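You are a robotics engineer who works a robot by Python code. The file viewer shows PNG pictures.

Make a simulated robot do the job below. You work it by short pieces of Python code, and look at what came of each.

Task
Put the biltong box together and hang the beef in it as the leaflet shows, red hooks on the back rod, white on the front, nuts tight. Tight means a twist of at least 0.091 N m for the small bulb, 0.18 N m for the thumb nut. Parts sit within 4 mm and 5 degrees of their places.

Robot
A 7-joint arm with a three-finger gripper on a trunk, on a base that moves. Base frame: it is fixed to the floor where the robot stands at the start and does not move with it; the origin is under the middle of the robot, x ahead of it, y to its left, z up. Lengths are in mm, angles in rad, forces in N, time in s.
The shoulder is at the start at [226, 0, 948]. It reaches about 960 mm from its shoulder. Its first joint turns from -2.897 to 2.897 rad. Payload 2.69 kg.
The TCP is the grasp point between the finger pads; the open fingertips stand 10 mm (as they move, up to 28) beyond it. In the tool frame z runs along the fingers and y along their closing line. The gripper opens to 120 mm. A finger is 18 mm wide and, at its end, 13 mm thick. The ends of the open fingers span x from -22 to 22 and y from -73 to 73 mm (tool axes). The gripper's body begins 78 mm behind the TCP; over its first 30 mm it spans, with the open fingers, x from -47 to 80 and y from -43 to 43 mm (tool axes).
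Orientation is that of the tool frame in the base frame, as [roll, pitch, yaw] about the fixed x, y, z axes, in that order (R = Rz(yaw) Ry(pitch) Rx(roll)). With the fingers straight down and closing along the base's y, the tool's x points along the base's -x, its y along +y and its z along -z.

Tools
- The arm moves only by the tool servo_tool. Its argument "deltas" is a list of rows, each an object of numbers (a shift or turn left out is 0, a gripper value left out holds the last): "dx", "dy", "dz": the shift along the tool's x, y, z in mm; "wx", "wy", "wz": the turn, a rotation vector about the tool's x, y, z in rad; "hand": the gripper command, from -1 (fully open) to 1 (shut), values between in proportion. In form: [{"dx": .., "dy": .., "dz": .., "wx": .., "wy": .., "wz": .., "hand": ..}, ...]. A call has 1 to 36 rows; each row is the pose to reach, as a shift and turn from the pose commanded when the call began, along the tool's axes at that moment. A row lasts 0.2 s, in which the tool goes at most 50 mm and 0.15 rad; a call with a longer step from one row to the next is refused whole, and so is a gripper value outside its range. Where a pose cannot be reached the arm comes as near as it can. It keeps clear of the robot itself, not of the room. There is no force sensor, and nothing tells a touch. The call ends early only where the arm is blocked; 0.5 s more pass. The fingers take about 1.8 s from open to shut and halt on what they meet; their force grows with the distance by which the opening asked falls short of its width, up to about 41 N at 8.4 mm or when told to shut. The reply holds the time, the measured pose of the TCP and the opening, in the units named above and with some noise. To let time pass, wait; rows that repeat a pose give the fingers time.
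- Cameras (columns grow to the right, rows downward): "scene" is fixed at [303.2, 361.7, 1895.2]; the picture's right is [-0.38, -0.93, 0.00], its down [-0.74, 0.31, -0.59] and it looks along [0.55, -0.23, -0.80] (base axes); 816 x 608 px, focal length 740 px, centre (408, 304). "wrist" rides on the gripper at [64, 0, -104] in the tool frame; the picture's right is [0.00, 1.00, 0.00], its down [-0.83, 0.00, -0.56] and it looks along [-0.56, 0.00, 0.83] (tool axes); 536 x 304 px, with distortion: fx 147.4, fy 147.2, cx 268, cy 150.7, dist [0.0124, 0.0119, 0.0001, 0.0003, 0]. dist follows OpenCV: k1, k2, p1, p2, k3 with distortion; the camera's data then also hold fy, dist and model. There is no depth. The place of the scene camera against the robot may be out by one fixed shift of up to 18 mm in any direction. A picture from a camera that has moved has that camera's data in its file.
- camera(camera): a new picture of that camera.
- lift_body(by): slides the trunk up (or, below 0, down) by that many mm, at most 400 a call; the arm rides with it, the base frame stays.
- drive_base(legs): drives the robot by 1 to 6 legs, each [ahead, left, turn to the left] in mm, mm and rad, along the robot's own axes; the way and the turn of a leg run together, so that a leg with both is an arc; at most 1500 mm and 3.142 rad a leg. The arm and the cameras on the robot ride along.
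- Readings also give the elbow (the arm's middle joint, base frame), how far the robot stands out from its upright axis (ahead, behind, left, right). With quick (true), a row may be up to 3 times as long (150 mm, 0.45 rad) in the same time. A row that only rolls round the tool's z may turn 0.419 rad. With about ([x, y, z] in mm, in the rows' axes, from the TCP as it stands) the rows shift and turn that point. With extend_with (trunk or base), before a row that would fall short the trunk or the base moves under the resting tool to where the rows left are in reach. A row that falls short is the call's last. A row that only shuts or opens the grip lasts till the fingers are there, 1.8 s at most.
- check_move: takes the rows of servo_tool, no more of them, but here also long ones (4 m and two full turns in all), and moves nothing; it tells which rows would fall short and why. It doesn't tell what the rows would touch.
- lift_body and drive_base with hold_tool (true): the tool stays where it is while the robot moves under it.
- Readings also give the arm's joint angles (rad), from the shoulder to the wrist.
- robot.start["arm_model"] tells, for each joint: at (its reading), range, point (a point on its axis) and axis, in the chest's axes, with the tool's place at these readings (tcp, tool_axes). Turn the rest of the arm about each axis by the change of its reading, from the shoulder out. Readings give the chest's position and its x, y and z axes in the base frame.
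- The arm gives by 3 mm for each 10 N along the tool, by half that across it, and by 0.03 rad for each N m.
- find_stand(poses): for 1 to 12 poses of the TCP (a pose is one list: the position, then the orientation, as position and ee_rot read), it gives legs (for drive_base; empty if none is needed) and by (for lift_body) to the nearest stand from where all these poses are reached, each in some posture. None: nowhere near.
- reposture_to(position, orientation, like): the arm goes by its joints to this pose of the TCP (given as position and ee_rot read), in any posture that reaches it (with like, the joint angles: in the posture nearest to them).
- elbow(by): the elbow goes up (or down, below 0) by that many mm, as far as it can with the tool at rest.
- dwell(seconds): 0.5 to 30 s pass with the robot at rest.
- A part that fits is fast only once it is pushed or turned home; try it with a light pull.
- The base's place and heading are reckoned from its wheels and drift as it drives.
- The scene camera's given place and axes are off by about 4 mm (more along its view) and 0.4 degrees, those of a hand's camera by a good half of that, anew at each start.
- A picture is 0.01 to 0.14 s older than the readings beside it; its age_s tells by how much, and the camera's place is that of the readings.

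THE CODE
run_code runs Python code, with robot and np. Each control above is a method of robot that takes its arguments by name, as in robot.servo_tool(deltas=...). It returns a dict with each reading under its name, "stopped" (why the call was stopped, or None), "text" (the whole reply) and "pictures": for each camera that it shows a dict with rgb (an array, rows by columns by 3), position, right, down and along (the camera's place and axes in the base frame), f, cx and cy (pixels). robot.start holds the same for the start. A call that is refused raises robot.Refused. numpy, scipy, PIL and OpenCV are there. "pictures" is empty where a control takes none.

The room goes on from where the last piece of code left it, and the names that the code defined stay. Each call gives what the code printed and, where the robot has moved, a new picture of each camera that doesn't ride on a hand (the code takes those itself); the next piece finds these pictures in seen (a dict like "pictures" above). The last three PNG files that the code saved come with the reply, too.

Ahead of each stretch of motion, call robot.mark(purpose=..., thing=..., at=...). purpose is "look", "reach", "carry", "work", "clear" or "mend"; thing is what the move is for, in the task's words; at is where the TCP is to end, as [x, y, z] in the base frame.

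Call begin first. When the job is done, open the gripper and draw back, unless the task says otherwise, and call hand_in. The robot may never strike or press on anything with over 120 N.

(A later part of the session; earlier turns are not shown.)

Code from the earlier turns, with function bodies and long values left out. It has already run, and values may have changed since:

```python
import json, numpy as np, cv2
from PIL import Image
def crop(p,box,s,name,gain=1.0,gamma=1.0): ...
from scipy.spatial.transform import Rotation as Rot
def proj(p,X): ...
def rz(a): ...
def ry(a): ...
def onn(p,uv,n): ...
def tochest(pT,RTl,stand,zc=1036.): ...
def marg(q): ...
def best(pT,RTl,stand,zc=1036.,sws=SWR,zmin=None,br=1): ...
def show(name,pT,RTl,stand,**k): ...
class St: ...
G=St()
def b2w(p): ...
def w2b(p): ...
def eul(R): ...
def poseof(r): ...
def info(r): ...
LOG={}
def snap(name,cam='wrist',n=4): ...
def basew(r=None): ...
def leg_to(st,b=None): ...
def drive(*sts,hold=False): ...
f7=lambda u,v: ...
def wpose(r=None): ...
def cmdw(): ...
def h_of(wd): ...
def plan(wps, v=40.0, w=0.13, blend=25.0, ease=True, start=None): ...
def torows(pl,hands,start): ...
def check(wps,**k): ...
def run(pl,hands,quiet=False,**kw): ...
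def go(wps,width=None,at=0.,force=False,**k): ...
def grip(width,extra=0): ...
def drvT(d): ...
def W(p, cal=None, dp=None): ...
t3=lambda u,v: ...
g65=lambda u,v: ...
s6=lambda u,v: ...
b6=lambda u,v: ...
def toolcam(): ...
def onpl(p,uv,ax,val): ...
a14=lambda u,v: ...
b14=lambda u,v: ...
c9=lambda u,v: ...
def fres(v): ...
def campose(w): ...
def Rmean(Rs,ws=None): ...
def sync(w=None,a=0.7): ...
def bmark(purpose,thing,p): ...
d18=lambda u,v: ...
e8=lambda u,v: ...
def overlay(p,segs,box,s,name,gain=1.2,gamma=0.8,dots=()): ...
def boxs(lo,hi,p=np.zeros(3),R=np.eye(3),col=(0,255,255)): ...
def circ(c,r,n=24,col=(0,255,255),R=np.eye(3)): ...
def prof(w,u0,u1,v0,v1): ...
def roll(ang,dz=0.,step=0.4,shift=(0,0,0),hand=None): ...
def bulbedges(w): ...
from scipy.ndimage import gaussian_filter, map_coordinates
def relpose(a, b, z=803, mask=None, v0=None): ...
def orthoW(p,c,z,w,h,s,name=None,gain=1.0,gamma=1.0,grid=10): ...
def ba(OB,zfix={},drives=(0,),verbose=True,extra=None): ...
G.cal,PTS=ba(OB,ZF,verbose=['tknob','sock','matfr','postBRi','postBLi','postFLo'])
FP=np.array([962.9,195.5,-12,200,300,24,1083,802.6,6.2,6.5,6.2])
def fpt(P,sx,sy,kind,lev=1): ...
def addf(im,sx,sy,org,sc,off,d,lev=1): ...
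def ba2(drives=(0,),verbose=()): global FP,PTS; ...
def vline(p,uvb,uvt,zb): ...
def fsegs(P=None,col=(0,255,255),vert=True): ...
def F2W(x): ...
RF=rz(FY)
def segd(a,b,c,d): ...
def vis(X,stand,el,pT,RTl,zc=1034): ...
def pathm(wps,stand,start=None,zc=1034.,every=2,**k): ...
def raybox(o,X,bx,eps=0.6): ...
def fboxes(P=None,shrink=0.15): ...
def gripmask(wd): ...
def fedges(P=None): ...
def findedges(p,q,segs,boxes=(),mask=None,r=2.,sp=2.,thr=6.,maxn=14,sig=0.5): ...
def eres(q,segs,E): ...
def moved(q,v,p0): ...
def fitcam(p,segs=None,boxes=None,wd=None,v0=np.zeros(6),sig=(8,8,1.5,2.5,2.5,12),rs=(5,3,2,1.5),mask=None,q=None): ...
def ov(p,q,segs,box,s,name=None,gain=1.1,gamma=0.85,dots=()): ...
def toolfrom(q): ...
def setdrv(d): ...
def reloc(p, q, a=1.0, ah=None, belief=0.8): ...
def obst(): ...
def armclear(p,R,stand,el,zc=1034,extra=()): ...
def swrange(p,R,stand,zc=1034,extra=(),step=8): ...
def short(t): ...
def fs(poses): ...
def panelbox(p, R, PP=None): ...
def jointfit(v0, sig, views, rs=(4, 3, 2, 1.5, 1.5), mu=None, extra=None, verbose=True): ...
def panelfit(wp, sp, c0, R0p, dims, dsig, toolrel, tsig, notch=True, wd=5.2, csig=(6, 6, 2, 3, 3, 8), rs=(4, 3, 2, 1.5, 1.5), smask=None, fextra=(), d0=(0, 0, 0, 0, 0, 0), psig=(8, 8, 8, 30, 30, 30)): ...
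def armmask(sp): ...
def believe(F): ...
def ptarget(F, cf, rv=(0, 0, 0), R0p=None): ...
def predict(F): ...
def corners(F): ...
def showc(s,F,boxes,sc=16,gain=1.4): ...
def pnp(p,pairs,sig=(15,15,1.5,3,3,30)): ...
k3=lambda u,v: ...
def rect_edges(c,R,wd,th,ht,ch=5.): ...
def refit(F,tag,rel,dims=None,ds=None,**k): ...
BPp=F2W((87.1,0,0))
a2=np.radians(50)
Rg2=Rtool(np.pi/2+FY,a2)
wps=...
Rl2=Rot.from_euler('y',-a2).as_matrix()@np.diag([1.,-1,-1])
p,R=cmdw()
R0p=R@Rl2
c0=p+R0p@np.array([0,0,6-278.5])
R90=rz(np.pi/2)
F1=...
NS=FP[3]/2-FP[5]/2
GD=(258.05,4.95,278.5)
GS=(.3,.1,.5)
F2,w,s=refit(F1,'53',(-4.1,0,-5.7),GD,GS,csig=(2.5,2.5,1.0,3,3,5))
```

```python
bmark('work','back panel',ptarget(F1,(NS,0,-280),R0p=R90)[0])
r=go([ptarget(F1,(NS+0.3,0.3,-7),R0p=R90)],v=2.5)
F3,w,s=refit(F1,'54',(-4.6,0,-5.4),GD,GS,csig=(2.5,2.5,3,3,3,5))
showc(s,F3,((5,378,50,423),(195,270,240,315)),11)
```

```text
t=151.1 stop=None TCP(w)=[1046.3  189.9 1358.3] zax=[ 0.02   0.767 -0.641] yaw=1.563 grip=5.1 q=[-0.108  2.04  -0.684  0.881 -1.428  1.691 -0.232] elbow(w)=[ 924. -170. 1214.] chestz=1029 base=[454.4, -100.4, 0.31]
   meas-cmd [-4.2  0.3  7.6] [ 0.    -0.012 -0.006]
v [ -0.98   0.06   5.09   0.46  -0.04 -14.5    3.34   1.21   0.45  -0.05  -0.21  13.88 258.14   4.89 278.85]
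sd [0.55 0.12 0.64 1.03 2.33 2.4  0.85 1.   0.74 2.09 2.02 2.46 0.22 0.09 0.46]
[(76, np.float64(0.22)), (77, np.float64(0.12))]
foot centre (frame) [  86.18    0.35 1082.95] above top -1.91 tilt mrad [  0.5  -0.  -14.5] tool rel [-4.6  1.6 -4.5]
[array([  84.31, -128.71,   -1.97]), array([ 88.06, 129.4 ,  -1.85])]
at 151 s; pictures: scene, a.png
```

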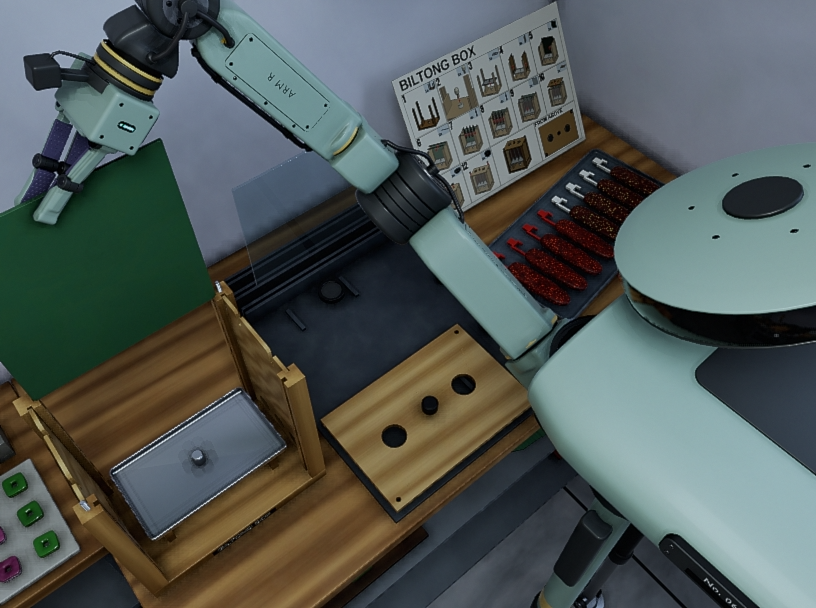

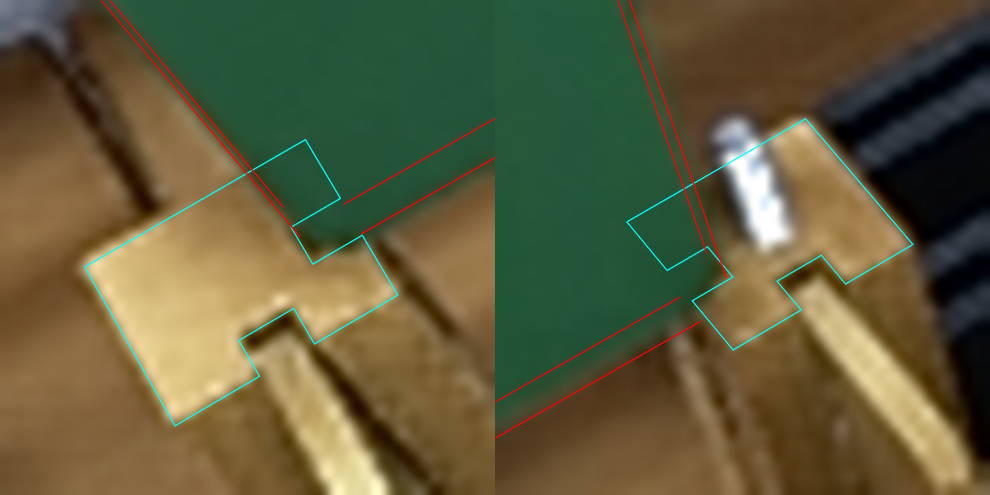

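```python
def contactfit(F,w,s,rel,dims,ds,z0=-0.2,zs=0.3,R0f=None,cf=None):
    c0=F2W((cf[0],cf[1],FP[6]+z0)); Rr=RF@(np.eye(3) if R0f is None else R0f)
    Fn=panelfit(w,s,c0,Rr,dims,ds,rel,(1.5,0.7,1.5),smask=armmask(s),fextra=G.inst,rs=(2.5,2,1.5,1.2),psig=(2,2,zs,10,20,10),csig=(3,3,2,4,4,6)); print(corners(Fn)); return Fn
F3=contactfit(F1,w,s,(-4.6,0,-5.4),GD,GS,R0f=R90,cf=(NS,0))
a=[ov(s,W(s),fsegs(vert=False)+[(a,b,(255,0,0)) for a,b in F3['segs']],bx,13,None,1.4) for bx in ((15,385,50,415),(200,275,235,305))]
b=[ov(s,W(s),[],bx,13,None,1.8) for bx in ((15,385,50,415),(200,275,235,305))]
Image.fromarray(np.vstack([np.hstack(a),np.hstack(b)])).save('a.png')
```

```text
v [ -1.57   0.32  -0.02   1.99   5.66  -8.58   4.12   1.74   1.33   0.5   -0.77  19.11 258.02   4.86 278.69]
sd [0.32 0.12 0.27 1.04 2.13 2.78 0.77 1.13 0.65 2.41 1.88 2.88 0.18 0.09 0.42]
[(70, np.float64(0.21)), (77, np.float64(0.13))]
foot centre (frame) [  85.29    0.3  1084.64] above top -0.22 tilt mrad [ 2.   5.7 -8.6] tool rel [-3.6  1.7 -5.1]
[array([  84.18, -128.71,   -0.47]), array([ 86.4 , 129.31,   0.02])]
at 151 s; pictures: a.png
```

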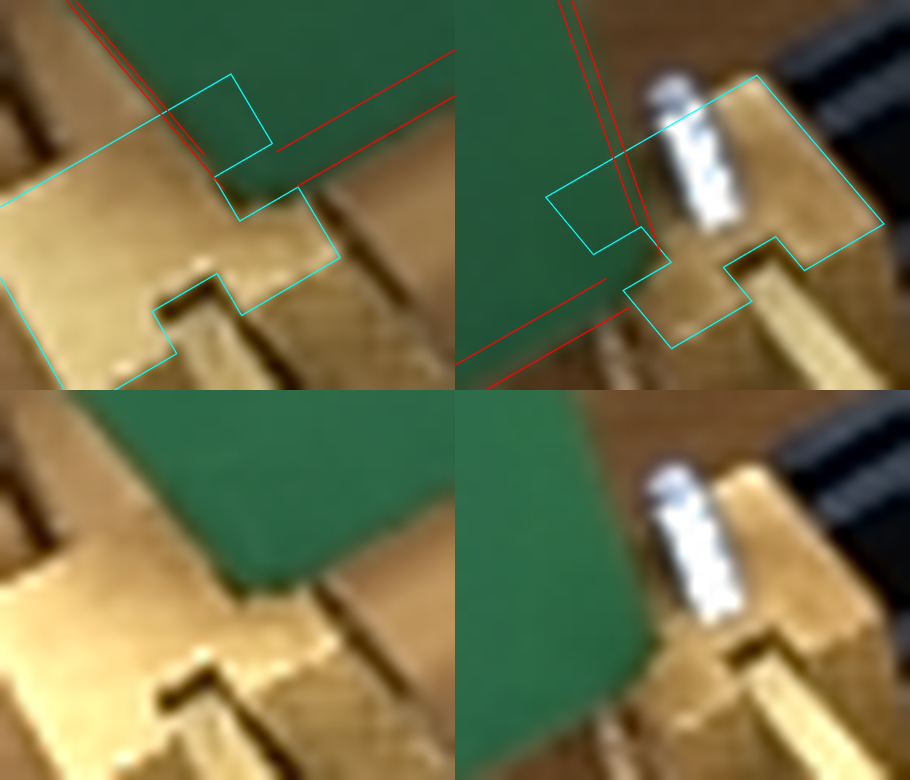

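```python
def greenedge(s,z,ts=np.arange(-115,116,10.)):
    q=W(s); a=s['rgb']; g=gaussian_filter(a[...,1]-a[...,0],0.3); o=[]
    for t in ts:
        ns=np.arange(76,94,0.1); X=np.array([F2W((n,t,FP[6]+z)) for n in ns]); uv=proj(q,X)-0.5
        pr=map_coordinates(g,[uv[:,1],uv[:,0]],order=1); lo=pr[:25].mean(); hi=pr[-25:].mean(); f=(pr-lo)/(hi-lo)
        k=np.argmax(f>0.5); o.append(ns[k])
    o=np.array(o); c=np.polyfit(ts,o,1); return o.round(1),np.polyval(c,[-125,0,125]).round(2)
print(greenedge(LOG['s54'],0)); print(greenedge(LOG['s53'],2.3)[1])
print('slot front wall',NS-FP[10]/2,'back wall',NS+FP[10]/2)
a=LOG['s54']['rgb']; print(a[345:358,115].round(0).tolist())
```

```text
(array([82.5, 82.6, 82.4, 82.5, 82.5, 82.6, 82.8, 82.8, 82.8, 83. , 82.5, 82.5, 82.6, 82.7, 82.9, 82.7, 82.6, 82.6, 82.7, 82.7, 82.8, 82.9, 83. , 82.9]), array([82.52, 82.69, 82.87]))
[83.14 83.53 83.92]
slot front wall 83.81961069308527 back wall 89.91276822369046
[[17.0, 49.0, 32.0], [17.0, 49.0, 31.0], [17.0, 49.0, 31.0], [17.0, 49.0, 31.0], [17.0, 50.0, 31.0], [17.0, 49.0, 30.0], [17.0, 49.0, 31.0], [17.0, 48.0, 30.0], [21.0, 47.0, 30.0], [30.0, 45.0, 28.0], [39.0, 39.0, 22.0], [47.0, 36.0, 18.0], [58.0, 41.0, 23.0]]
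at 151 s; pictures: none, as the robot has not moved
```

```python
bmark('mend','back panel',ptarget(F1,(NS+1,0,-3),R0p=R90)[0])
rv=(0,0,0.003)
r=go([ptarget(F1,(NS+0.5,0.3,1.8),rv,R90),ptarget(F1,(NS+1.1,0.2,1.5),rv,R90)+(0.3,),ptarget(F1,(NS+1.3,0.2,-2.8),rv,R90)+(0.4,)],v=3,blend=0)
w=snap('w55',n=10); s=snap('s55','scene',16); sync(w,0)
print(greenedge(s,0)[1],greenedge(s,-2.3)[1])
b=[ov(s,W(s),fsegs(vert=False),bx,13,None,1.8) for bx in ((15,385,50,415),(200,275,235,305))]
Image.fromarray(np.hstack(b)).save('a.png')
```

```text
t=153.2 stop=None TCP(w)=[1047.1  189.5 1358.3] zax=[ 0.014  0.767 -0.642] yaw=1.555 grip=5.1 q=[-0.112  2.047 -0.689  0.866 -1.426  1.695 -0.236] elbow(w)=[ 926. -168. 1216.] chestz=1029 base=[454.4, -100.5, 0.31]
   meas-cmd [-4.4 -0.   3.4] [-0.001 -0.004 -0.008]
   read-cmd [-4.4 -0.   3.4]  cam-cmd [-4.1 -1.1  1. ] [-0.003 -0.004 -0.012]
[83.3  83.67 84.05] [85.12 85.46 85.8 ]
at 153 s; pictures: scene, a.png
```

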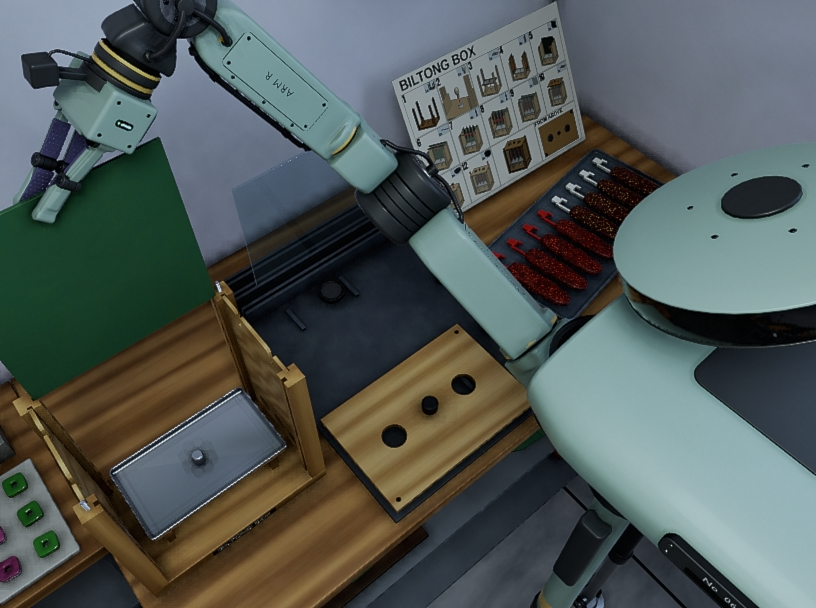

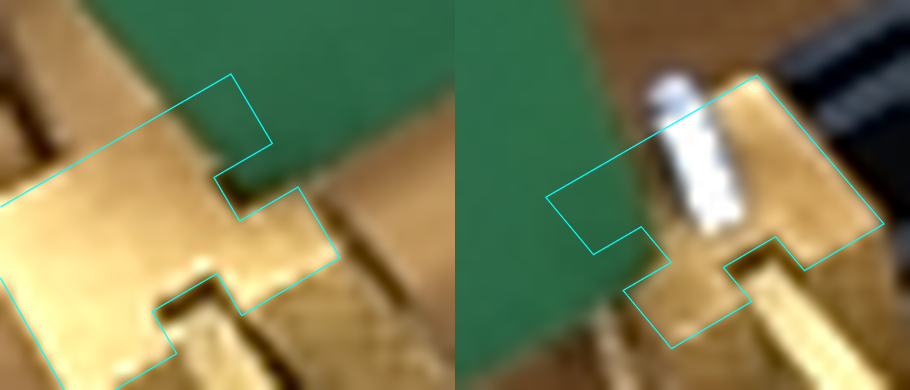

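```python
rv=(0.025,0,0.003)
r=go([ptarget(F1,(NS+1.3,0.2,0.9),rv,R90),ptarget(F1,(NS+4.5,0.2,0.6),rv,R90)+(0.5,),ptarget(F1,(NS+2.2,0.2,-2.3),rv,R90)+(0.6,)],v=2,w=0.012,blend=0)
w=snap('w56',n=10); s=snap('s56','scene',16); sync(w,0)
print(greenedge(s,0)[1])
b=[ov(s,W(s),fsegs(vert=False),bx,13,None,1.8) for bx in ((15,385,50,415),(200,275,235,305))]
Image.fromarray(np.hstack(b)).save('a.png')
```

```text
t=155.9 stop=None TCP(w)=[1051.   181.7 1357.3] zax=[ 0.016  0.783 -0.622] yaw=1.551 grip=5.1 q=[-0.082  2.023 -0.668  0.908 -1.415  1.679 -0.225] elbow(w)=[ 931. -177. 1211.] chestz=1028 base=[454.5, -100.5, 0.31]
   meas-cmd [-1.3 -1.   2.1] [-0.001 -0.003 -0.01 ]
   read-cmd [-1.3 -1.   2.1]  cam-cmd [-1.3 -0.8  2.5] [-0.     0.    -0.008]
[82.33 84.85 87.36]
at 156 s; pictures: scene, a.png
```

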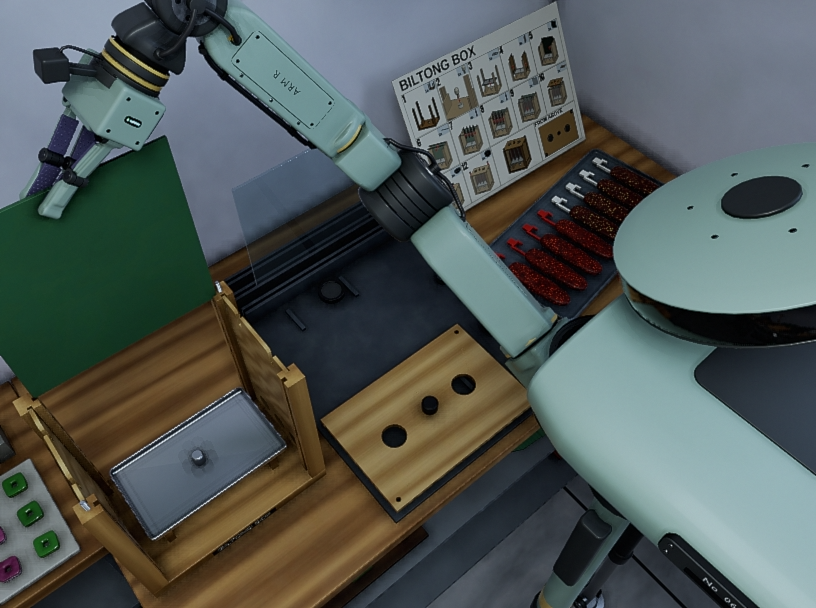

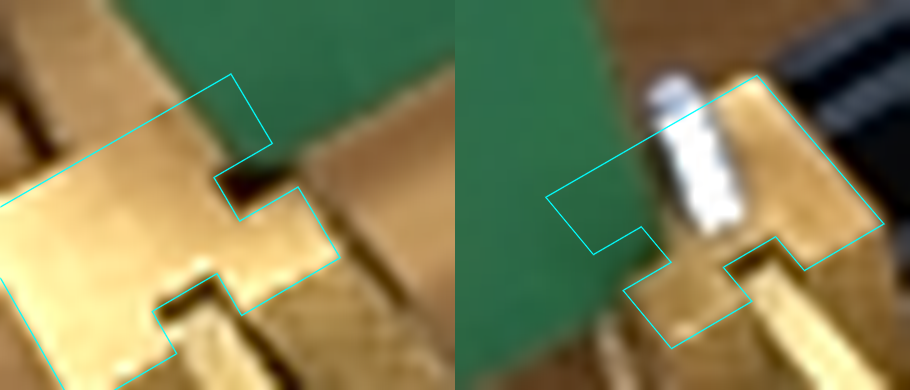

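```python
r=go([ptarget(F1,(NS+1.3,0.2,-3.0),(0.024,0,0.003),R90),ptarget(F1,(NS+1.2,0.2,-5.5),(0.015,0,0.003),R90)+(0.6,)],v=2,w=0.008,blend=0)
w=snap('w57',n=10); s=snap('s57','scene',16); sync(w,0)
print(greenedge(s,0)[1],greenedge(s,-4)[1])
b=[ov(s,W(s),fsegs(vert=False),bx,13,None,1.8) for bx in ((15,385,50,415),(200,275,235,305))]
Image.fromarray(np.hstack(b)).save('a.png')
```

```text
t=157.4 stop=None TCP(w)=[1049.8  184.5 1354.8] zax=[ 0.012  0.777 -0.629] yaw=1.558 grip=5.1 q=[-0.086  2.019 -0.675  0.915 -1.415  1.679 -0.225] elbow(w)=[ 931. -174. 1206.] chestz=1028 base=[454.5, -100.5, 0.31]
   meas-cmd [-1.6 -0.9  2.7] [ 0.    -0.004 -0.005]
   read-cmd [-1.6 -0.9  2.7]  cam-cmd [-2.1 -1.9  1.5] [ 0.002 -0.001 -0.005]
[80.51 81.87 83.22] [83.52 84.95 86.37]
at 157 s; pictures: scene, a.png
```

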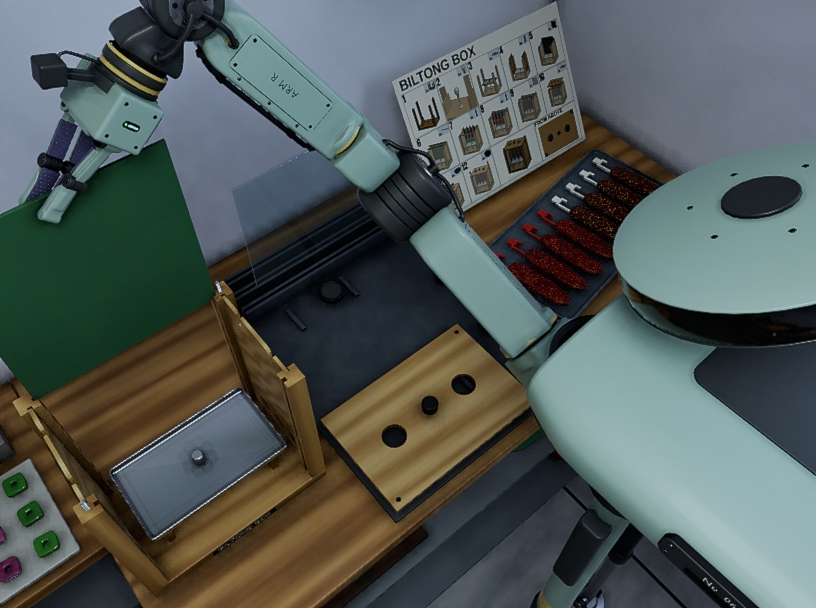

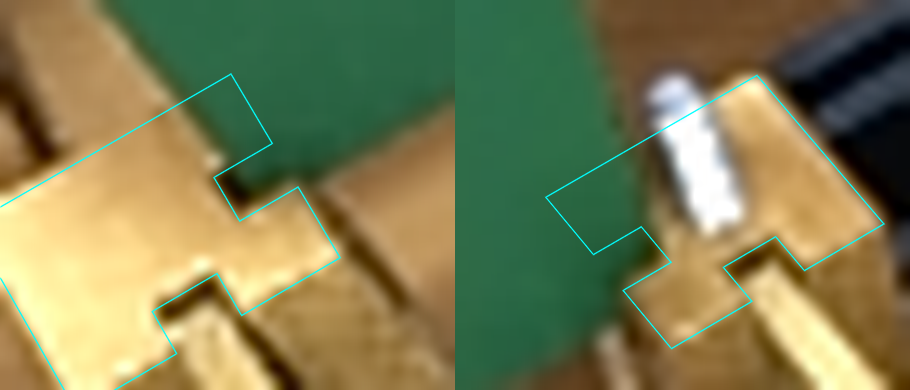

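```python
import inspect
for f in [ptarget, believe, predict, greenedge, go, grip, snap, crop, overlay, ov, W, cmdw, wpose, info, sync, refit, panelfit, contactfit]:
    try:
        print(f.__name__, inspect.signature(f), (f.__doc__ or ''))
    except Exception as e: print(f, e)
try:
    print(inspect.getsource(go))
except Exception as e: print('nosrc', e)
print(info())
print(F1)
print([k for k in LOG][-12:])
```

```text
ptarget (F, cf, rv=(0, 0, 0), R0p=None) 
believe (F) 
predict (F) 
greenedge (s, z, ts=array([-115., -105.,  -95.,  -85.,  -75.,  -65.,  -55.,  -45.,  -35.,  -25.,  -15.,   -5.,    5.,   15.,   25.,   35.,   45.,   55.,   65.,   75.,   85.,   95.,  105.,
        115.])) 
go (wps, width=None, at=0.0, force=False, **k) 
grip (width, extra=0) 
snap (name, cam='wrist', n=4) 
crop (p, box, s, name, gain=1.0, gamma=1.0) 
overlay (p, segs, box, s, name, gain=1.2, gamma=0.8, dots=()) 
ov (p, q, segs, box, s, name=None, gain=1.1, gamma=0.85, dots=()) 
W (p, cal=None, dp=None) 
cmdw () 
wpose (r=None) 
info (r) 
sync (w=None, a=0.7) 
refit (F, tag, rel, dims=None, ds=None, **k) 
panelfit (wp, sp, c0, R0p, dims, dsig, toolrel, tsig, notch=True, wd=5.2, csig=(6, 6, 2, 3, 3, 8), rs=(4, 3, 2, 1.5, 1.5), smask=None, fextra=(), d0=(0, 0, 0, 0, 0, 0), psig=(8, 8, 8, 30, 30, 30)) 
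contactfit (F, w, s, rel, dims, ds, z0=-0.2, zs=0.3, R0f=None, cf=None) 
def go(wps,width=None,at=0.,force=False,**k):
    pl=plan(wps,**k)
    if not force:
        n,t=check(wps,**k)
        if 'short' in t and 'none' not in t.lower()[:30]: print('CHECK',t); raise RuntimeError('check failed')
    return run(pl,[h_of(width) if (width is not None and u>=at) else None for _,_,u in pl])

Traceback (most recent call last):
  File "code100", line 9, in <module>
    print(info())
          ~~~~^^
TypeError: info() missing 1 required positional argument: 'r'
at 157 s; pictures: none, as the robot has not moved
```

```python
s=snap('s58','scene',16); w=snap('w58',n=8)
Image.fromarray(np.clip(s['rgb'],0,255).astype(np.uint8)).resize((1224,912),Image.LANCZOS).save('a.png')
Image.fromarray(np.clip(w['rgb'],0,255).astype(np.uint8)).resize((1340,760),Image.LANCZOS).save('b.png')
```

```text
at 157 s; pictures: a.png, b.png
```

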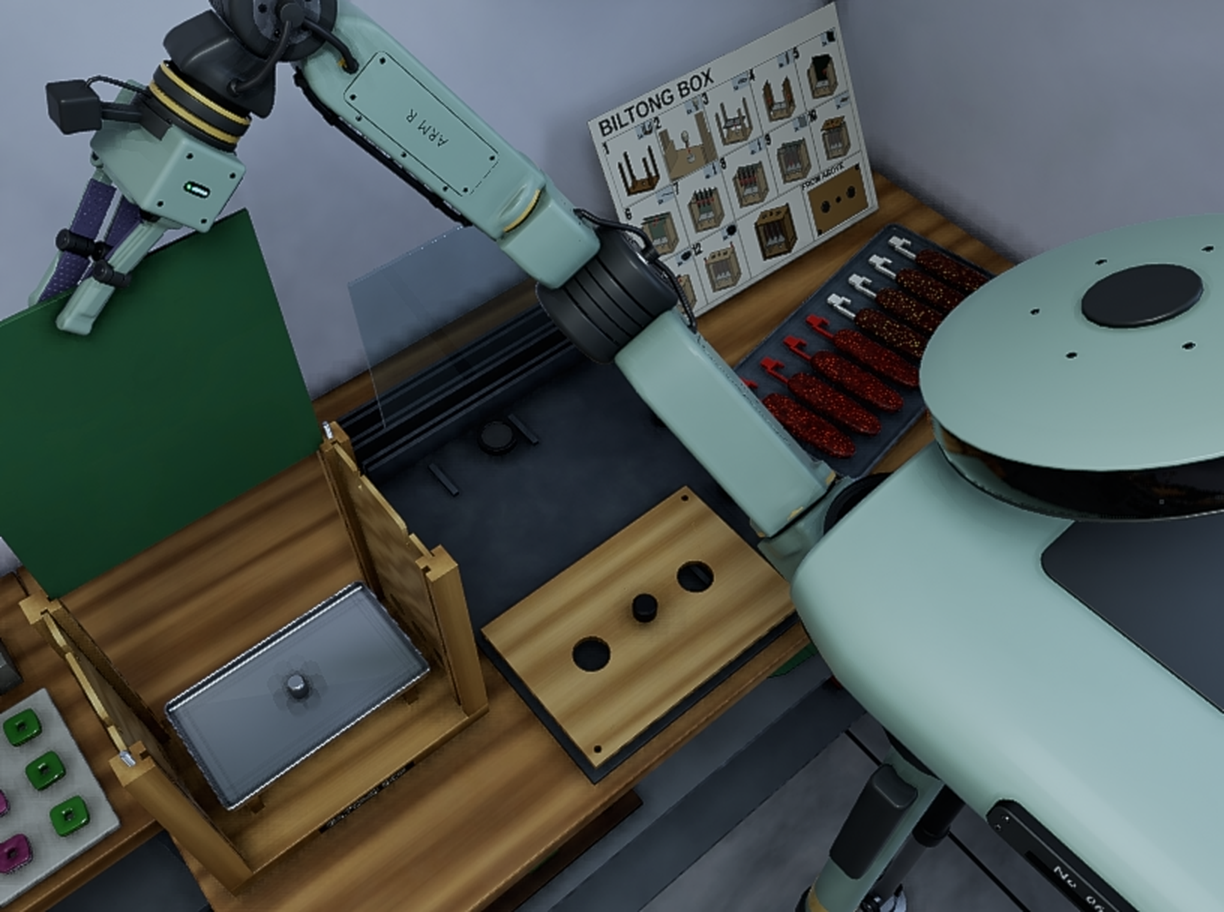

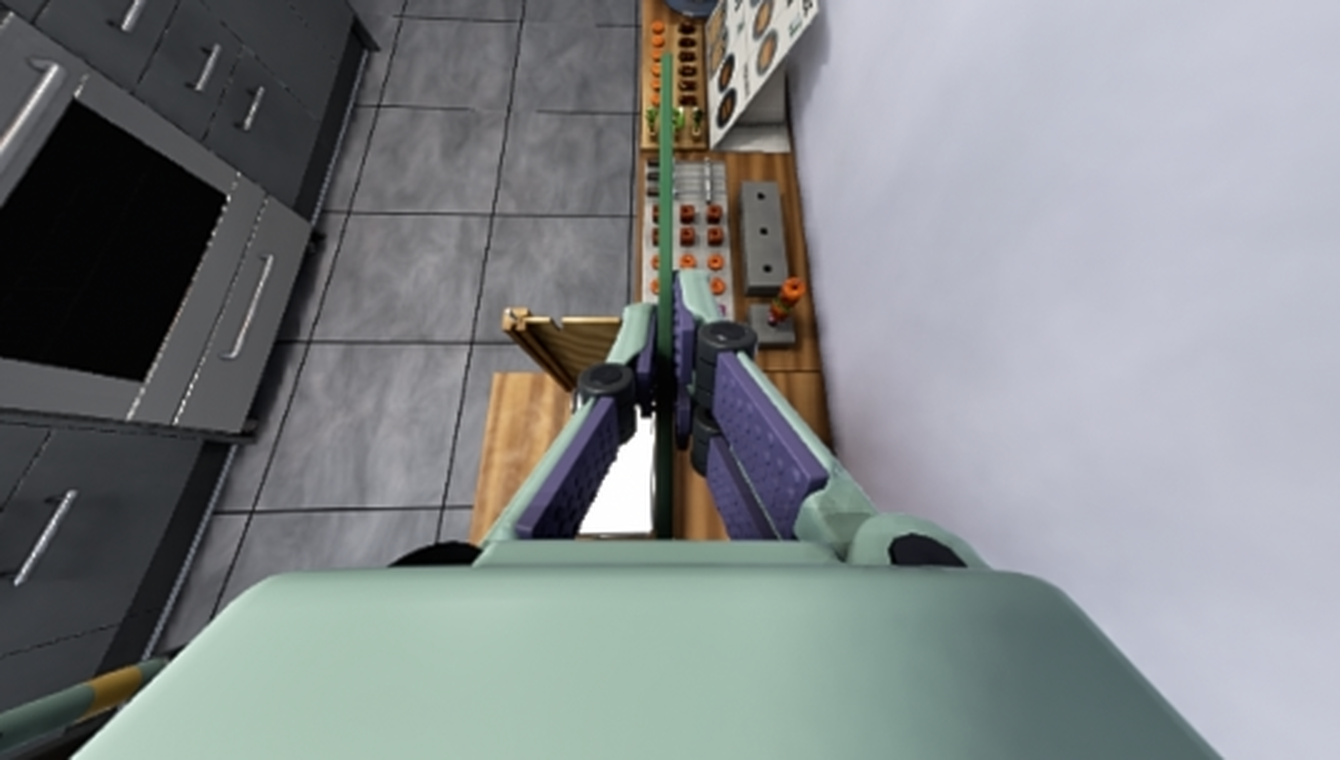

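```python
p,R=ptarget(F1,(NS+1.2,0.2,-10),(0.004,0,0.003),R90)
bmark('work','green back panel',ptarget(F1,(NS+1,0.2,-280),R0p=R90)[0])
r=go([(p,R)],v=3.,w=0.01)
s=snap('s59','scene',16); w=snap('w59',n=8)
pc,Rc_=campose(w); print('cam-cmd',(G.Rw@(pc-G.cmd[0])).round(1),(G.Rw@Rot.from_matrix(Rc_@G.cmd[1].T).as_rotvec()).round(4))
print(greenedge(s,0)[1])
crop(s,(0,360,70,430),10,'a.png',1.3,0.8); crop(s,(180,255,250,325),10,'b.png',1.3,0.8)
```

```text
t=158.4 stop=None TCP(w)=[1049.   186.6 1348.6] zax=[ 0.013  0.771 -0.636] yaw=1.560 grip=5.1 q=[-0.089  2.014 -0.682  0.922 -1.417  1.679 -0.222] elbow(w)=[ 929. -174. 1206.] chestz=1028 base=[454.4, -100.5, 0.31]
   meas-cmd [-2.4 -1.8  1. ] [ 0.002 -0.006 -0.004]
cam-cmd [-3.2 -1.5  1.3] [ 0.003 -0.004 -0.005]
[78.86 79.24 79.61]
at 158 s; pictures: scene, a.png, b.png
```

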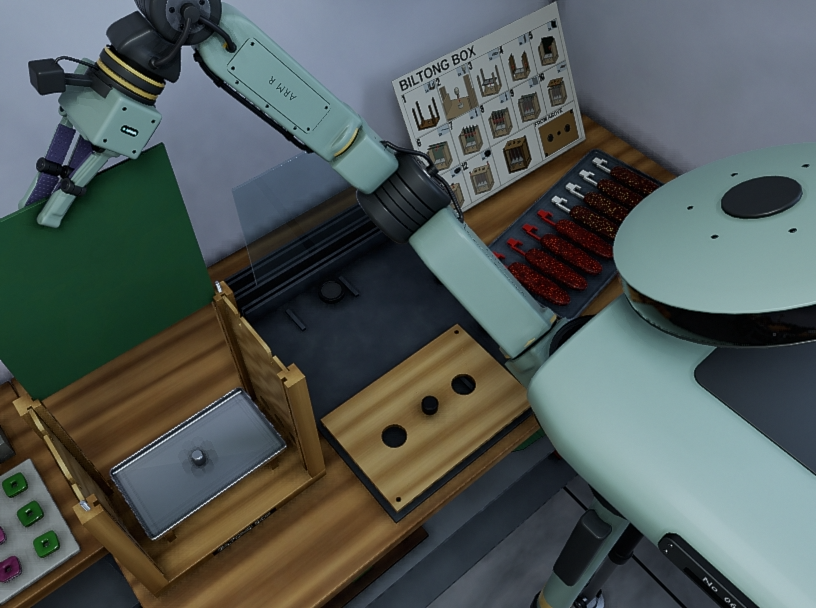

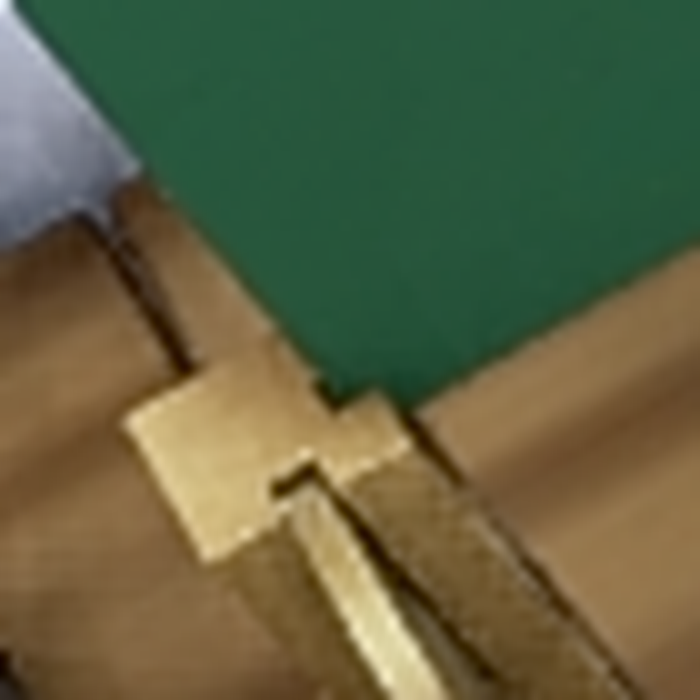

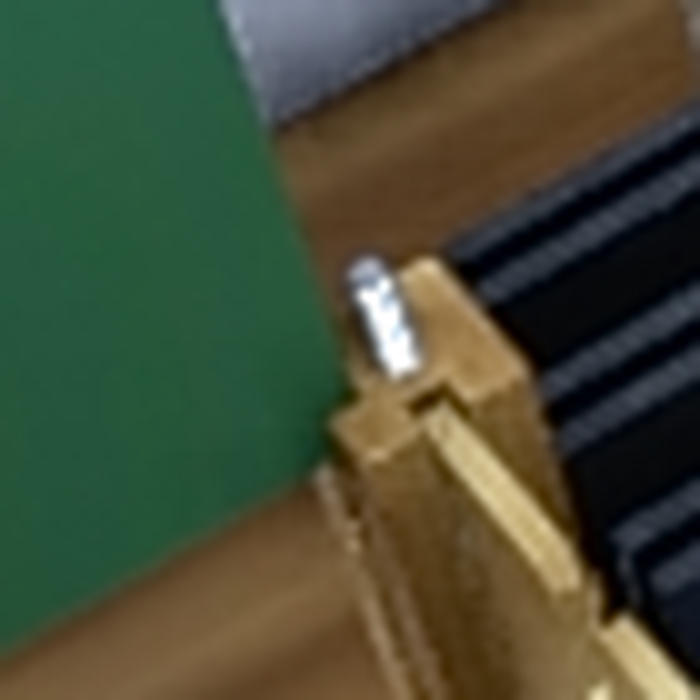

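```python
p1,R1=ptarget(F1,(NS+1.0,0.2,-40),(0.0,0,0.002),R90)
p2,R2=ptarget(F1,(NS+0.8,0.2,-268),(0.0,0,0.002),R90)
print(check([(p1,R1,0.5),(p2,R2)],v=22.))
r=go([(p1,R1,0.5),(p2,R2)],v=22.)
s=snap('s60','scene',16); w=snap('w60',n=8)
pc,Rc_=campose(w); print('cam-cmd',(G.Rw@(pc-G.cmd[0])).round(1),(G.Rw@Rot.from_matrix(Rc_@G.cmd[1].T).as_rotvec()).round(4))
crop(s,(0,200,400,608),2.5,'a.png',1.3,0.8); crop(w,(0,0,536,304),2.5,'b.png')
```

```text
(16, 'every row is in reach')
t=162.0 stop=None TCP(w)=[1050.1  189.  1090.8] zax=[ 0.015  0.769 -0.639] yaw=1.553 grip=5.1 q=[ 0.148  1.457 -0.829  1.663 -1.573  1.443 -0.066] elbow(w)=[ 985. -251. 1000.] chestz=1016 base=[454.5, -100.5, 0.31]
   meas-cmd [-0.9 -0.5  1.1] [ 0.002 -0.004 -0.008]
cam-cmd [-0.5 -0.1  0.1] [ 0.002 -0.002 -0.009]
at 162 s; pictures: scene, a.png, b.png
```

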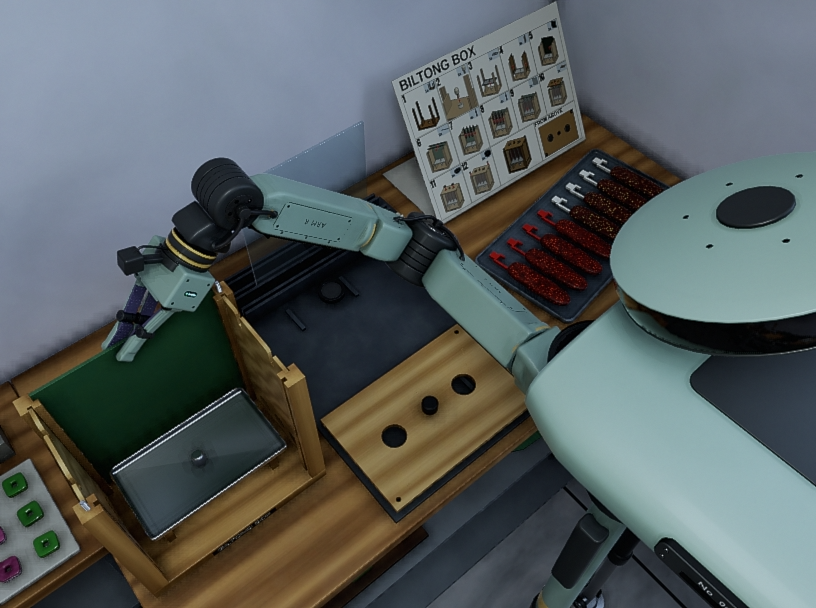

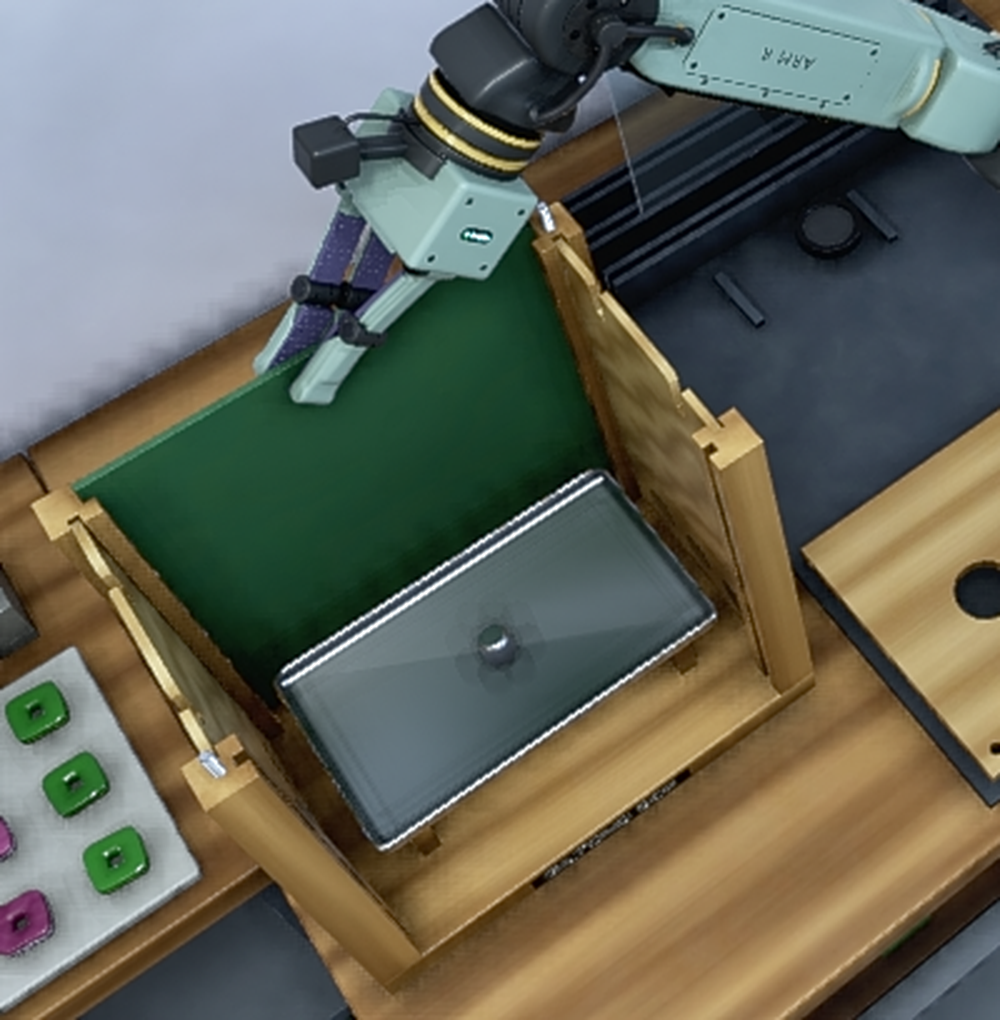

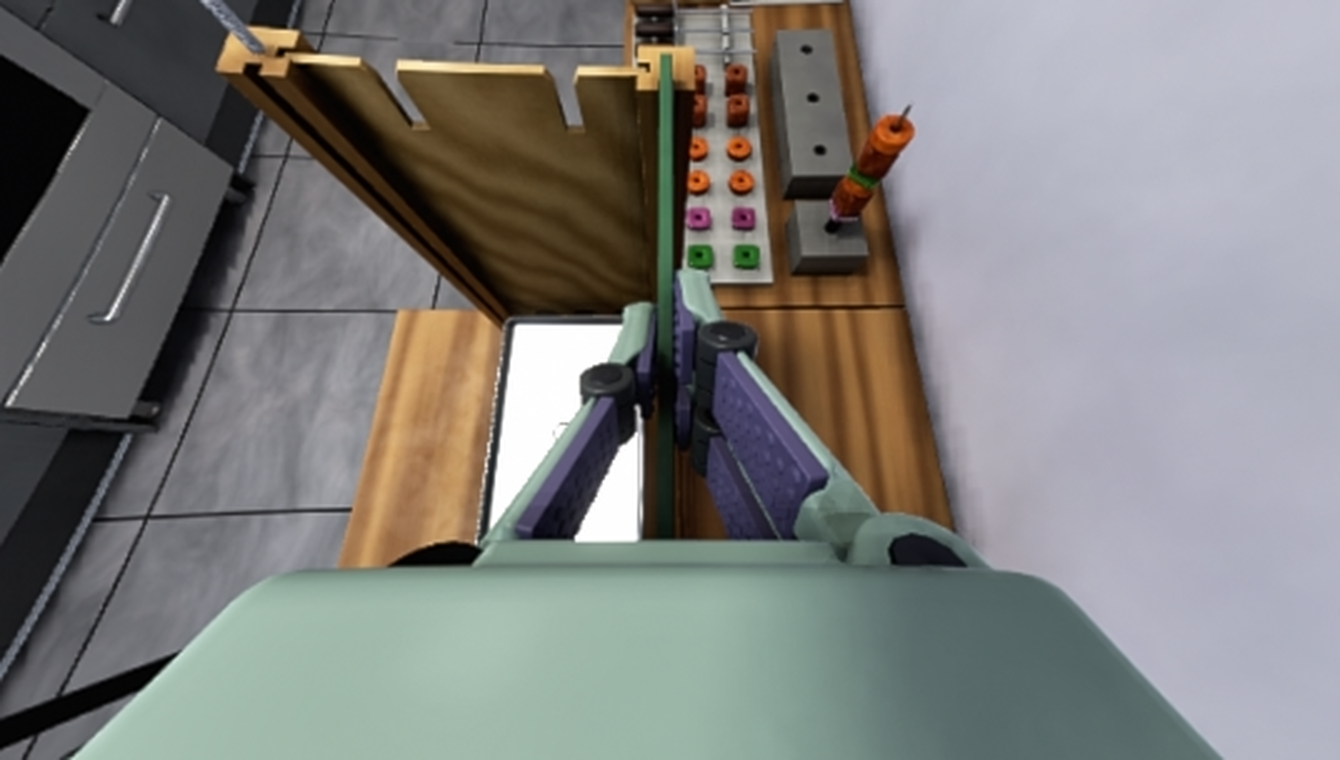

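```python
p2,R2=ptarget(F1,(NS+0.8,0.2,-281.3),(0.0,0,0.002),R90)
r=go([(p2,R2)],v=4.)
s=snap('s61','scene',16); w=snap('w61',n=8)
pc,Rc_=campose(w); print('cam-cmd',(G.Rw@(pc-G.cmd[0])).round(1),(G.Rw@Rot.from_matrix(Rc_@G.cmd[1].T).as_rotvec()).round(4))
print(G.inst)
crop(s,(0,360,70,430),10,'a.png',1.3,0.8); crop(w,(220,0,320,70),10,'b.png')
```

```text
t=163.5 stop=None TCP(w)=[1051.6  187.9 1078.7] zax=[ 0.012  0.768 -0.64 ] yaw=1.552 grip=5.1 q=[ 0.159  1.435 -0.843  1.682 -1.583  1.433 -0.07 ] elbow(w)=[ 981. -257.  991.] chestz=1016 base=[454.5, -100.5, 0.31]
   meas-cmd [ 0.7 -1.6  2.3] [ 0.001 -0.001 -0.006]
cam-cmd [-1.1 -1.2  1.3] [ 0.     0.    -0.009]
[(array([963.025, 194.575,   0.   ]), array([[ 1.   ,  0.013,  0.   ],
       [-0.013,  1.   ,  0.   ],
       [ 0.   ,  0.   ,  1.   ]]), (-78, -139.3, 806), (78, -134.9, 1083.5)), (array([963.025, 194.575,   0.   ]), array([[ 1.   ,  0.013,  0.   ],
       [-0.013,  1.   ,  0.   ],
       [ 0.   ,  0.   ,  1.   ]]), (-78, 134.9, 806), (78, 139.3, 1083.5))]
at 164 s; pictures: scene, a.png, b.png
```

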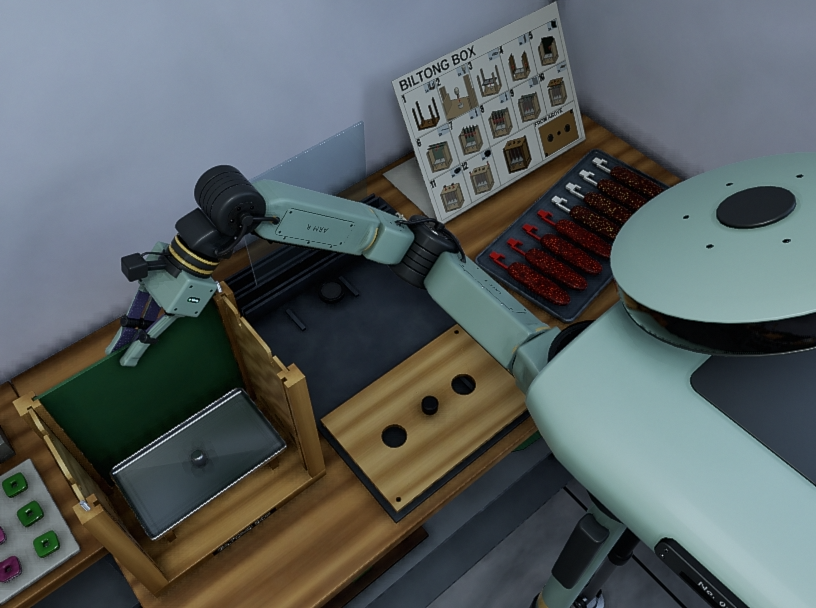

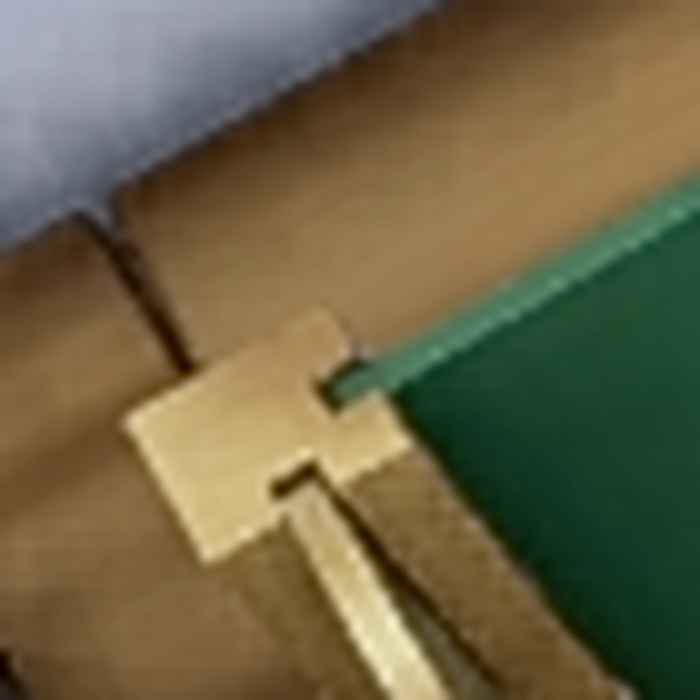

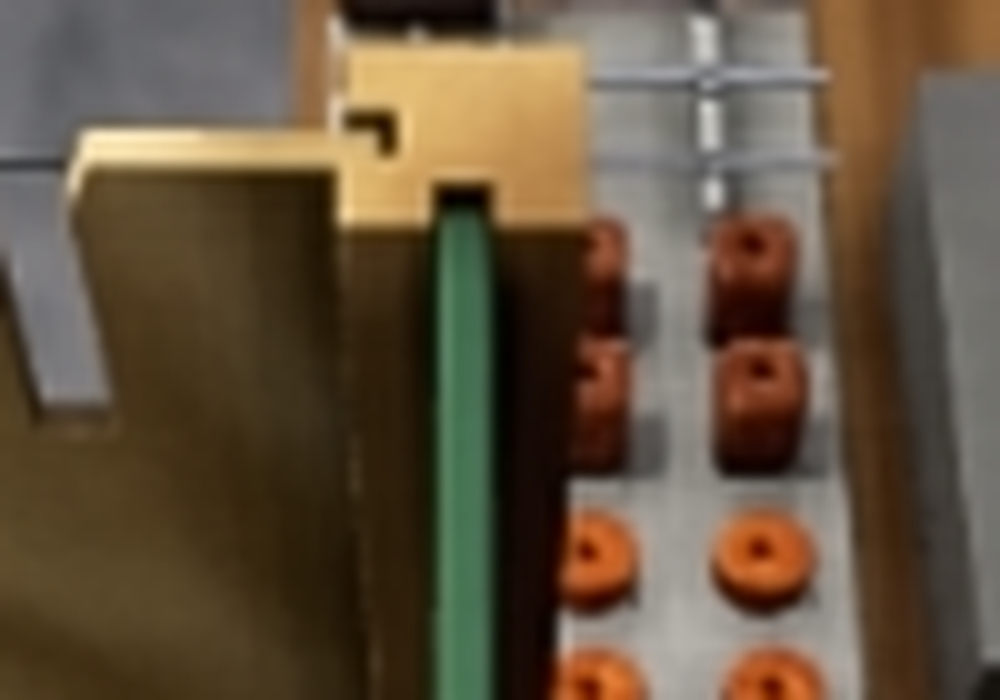

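```python
bmark('clear','green back panel',cmdw()[0])
grip(24)
c0=np.array([FP[0],FP[1],0]); G.inst.append((c0,RF,(NS-2.3,-129,806),(NS+2.3,129,1083.5)))
print(PTS)
for k,v in LOG.items():
    if v['cam']=='wrist':
        q=W(v); print(k,q['position'].round(),q['along'].round(2),end=' | ')
```

```text
t=164.3 stop=None TCP(w)=[1050.1  190.4 1080.1] zax=[ 0.013  0.767 -0.642] yaw=1.553 grip=23.9 q=[ 0.159  1.435 -0.843  1.684 -1.583  1.433 -0.066] elbow(w)=[ 984. -254.  993.] chestz=1016 base=[454.4, -100.5, 0.31]
{'nut1': array([ 966.932, -359.093,  804.14 ]), 'rodend': array([ 928.656, -388.446,  796.599]), 'tknob': array([1024.561, -145.171,  810.602]), 'bulb': array([1035.362, -355.451,  823.296]), 'leaf': array([1142.893, -442.589,  784.556]), 'rackbl': array([1181.63 ,  -17.134,  788.632]), 'racktl': array([1184.344,  -17.161,  820.736]), 'racktr': array([1181.791, -377.898,  820.396]), 'bar': array([1107.915,  -86.142,  791.627]), 'matfr': array([ 725.081, -394.789,  788.399]), 'lidbr': array([ 933.757, -297.984,  803.054]), 'lidh': array([ 920.708, -284.985,  803.371]), 'lidfr': array([ 733.559, -297.829,  802.872]), 'lknob': array([ 834.589, -147.351,  826.497]), 'lidv': array([835.962, -72.944, 803.196]), 'sock': array([962.943, 194.518, 821.101]), 'nut2': array([ 770.017, -352.379,  803.595]), 'cap1': array([1139.524, -171.578,  802.737]), 'cap2': array([ 894.855, -353.451,  802.821]), 'r1': array([1018.069, -466.206,  794.183]), 'r4': array([1035.007, -617.29 ,  794.376]), 'w1': array([1043.718, -666.716,  794.088]), 'supRb': array([1005.101,  111.555,  879.427]), 'supRf': array([912.033, 110.751, 805.211])}
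w1 [ 488. -401. 1074.] [ 0.5  -0.23 -0.83] | w2 [ 947. -346. 1075.] [ 0.55 -0.08 -0.83] | w3 [ 970. -348.  989.] [ 0.55 -0.08 -0.83] | w0 [ 321. -279. 1162.] [ 0.53 -0.15 -0.83] | w4 [ 975. -345.  946.] [ 0.55 -0.08 -0.83] | w5 [ 975. -345.  946.] [ 0.55 -0.08 -0.83] | w6 [ 937.  137. 1018.] [ 0.19  0.52 -0.83] | w7 [940. 137. 982.] [ 0.2   0.52 -0.83] | w8 [939. 137. 975.] [ 0.2   0.52 -0.83] | w9 [940. 136. 972.] [ 0.2   0.52 -0.83] | w10 [982. 134. 969.] [-0.18  0.52 -0.83] | w11 [982. 135. 969.] [-0.17  0.53 -0.83] | w12 [941. 136. 969.] [ 0.19  0.52 -0.83] | w13 [985. 135. 965.] [-0.2   0.52 -0.83] | w14 [986. 135. 967.] [-0.2   0.52 -0.83] | w15 [940. 135. 967.] [ 0.2   0.52 -0.83] | w16 [986. 134. 964.] [-0.2   0.52 -0.83] | w17 [984. 136. 965.] [-0.2   0.51 -0.84] | w18 [940. 137. 964.] [ 0.19  0.52 -0.83] | w19 [984. 134. 963.] [-0.2   0.52 -0.83] | w20 [984. 134. 963.] [-0.2   0.52 -0.83] | w21 [1088. -146.  988.] [-0.56 -0.   -0.83] | w22 [1088. -146.  927.] [-0.56 -0.01 -0.83] | w23 [1026.  196. 1236.] [-0.56 -0.01 -0.83] | w24 [1027.  194. 1026.] [-0.56 -0.02 -0.83] | w25 [1026.  195. 1010.] [-0.55 -0.03 -0.83] | w26 [1025.  195. 1009.] [-0.55 -0.03 -0.83] | w27 [1027.  195. 1012.] [-0.55 -0.03 -0.83] | w28 [1020.  166. 1280.] [-0.21 -0.   -0.98] | w29 [1018.  171. 1281.] [-0.21 -0.01 -0.98] | w30 [1189.  -58. 1240.] [-0.01 -0.17 -0.98] | w30b [1189.  -58. 1240.] [-0.01 -0.17 -0.98] | w31 [1194.  -75. 1178.] [-0.01 -0.17 -0.98] | w32 [1194.  -75. 1178.] [-0.01 -0.17 -0.98] | w33 [1029.  -60. 1360.] [ 0.16 -0.07 -0.98] | w34 [ 934.   58. 1495.] [ 0.18 -0.01 -0.98] | w35 [ 925.   55. 1481.] [ 0.19  0.01 -0.98] | w36 [ 926.   58. 1475.] [ 0.21  0.   -0.98] | w37 [ 928.   57. 1472.] [ 0.19  0.01 -0.98] | w38 [ 932.   57. 1457.] [ 0.18  0.01 -0.98] | w39 [ 933.   56.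 1196.] [ 0.18  0.01 -0.98] | w40 [1192. -230. 1240.] [-0.01 -0.18 -0.98] | w41 [1193. -247. 1180.] [-0.01 -0.18 -0.98] | w42 [1194. -247. 1180.] [-0.01 -0.18 -0.98] | w43 [ 920.  316. 1514.] [ 0.18 -0.01 -0.98] | w44 [ 923.  332. 1479.] [ 0.18  0.   -0.98] | w45 [ 925.  331. 1469.] [ 0.18  0.   -0.98] | w46 [ 922.  329. 1198.] [ 0.18  0.01 -0.98] | w47 [ 922.  330. 1197.] [ 0.18  0.   -0.98] | w48 [1086. -429. 1324.] [ 0.11  0.18 -0.98] | w49 [1267. -259. 1238.] [ 0.01  0.28 -0.96] | w50 [1271. -242. 1176.] [ 0.01  0.28 -0.96] | w51 [1271. -242. 1177.] [ 0.    0.28 -0.96] | w52 [1055.  158. 1492.] [ 0.01  0.28 -0.96] | w53 [1048.  148. 1478.] [ 0.01  0.28 -0.96] | w54 [1044.  148. 1473.] [ 0.02  0.28 -0.96] | w55 [1048.  149. 1473.] [ 0.01  0.28 -0.96] | w56 [1052.  139. 1473.] [ 0.01  0.3  -0.95] | w57 [1050.  142. 1469.] [ 0.01  0.3  -0.95] | w58 [1050.  142. 1469.] [ 0.01  0.3  -0.95] | w59 [1048.  147. 1465.] [ 0.01  0.29 -0.96] | w60 [1051.  150. 1206.] [ 0.01  0.28 -0.96] | w61 [1051.  149. 1194.] [ 0.01  0.28 -0.96] |
at 164 s; pictures: scene
```

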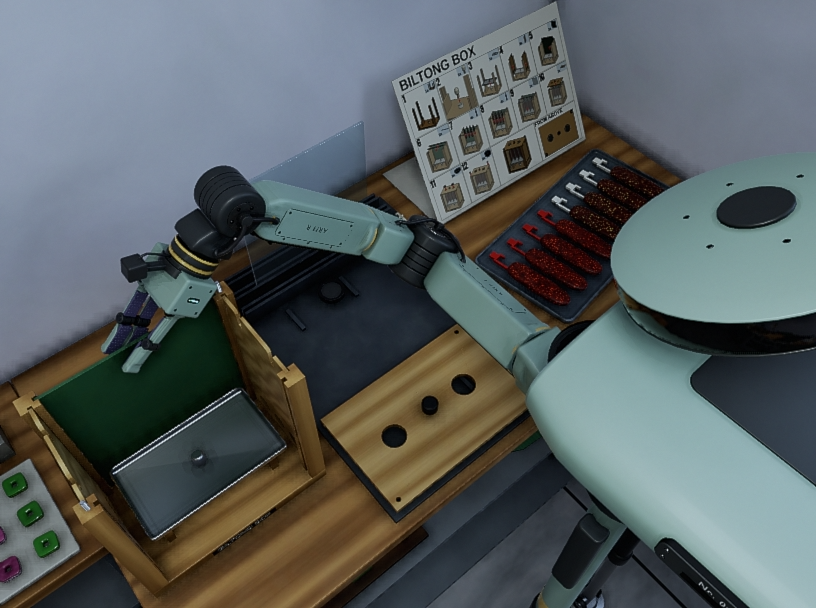

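```python
crop(LOG['w2'],(100,0,436,200),4,'a.png',1.4,0.7)
crop(LOG['w21'],(0,0,536,304),2.6,'b.png',1.4,0.7)
crop(LOG['w51'],(100,0,436,304),3.6,'c.png',1.6,0.6)
```

```text
at 164 s; pictures: a.png, b.png, c.png
```

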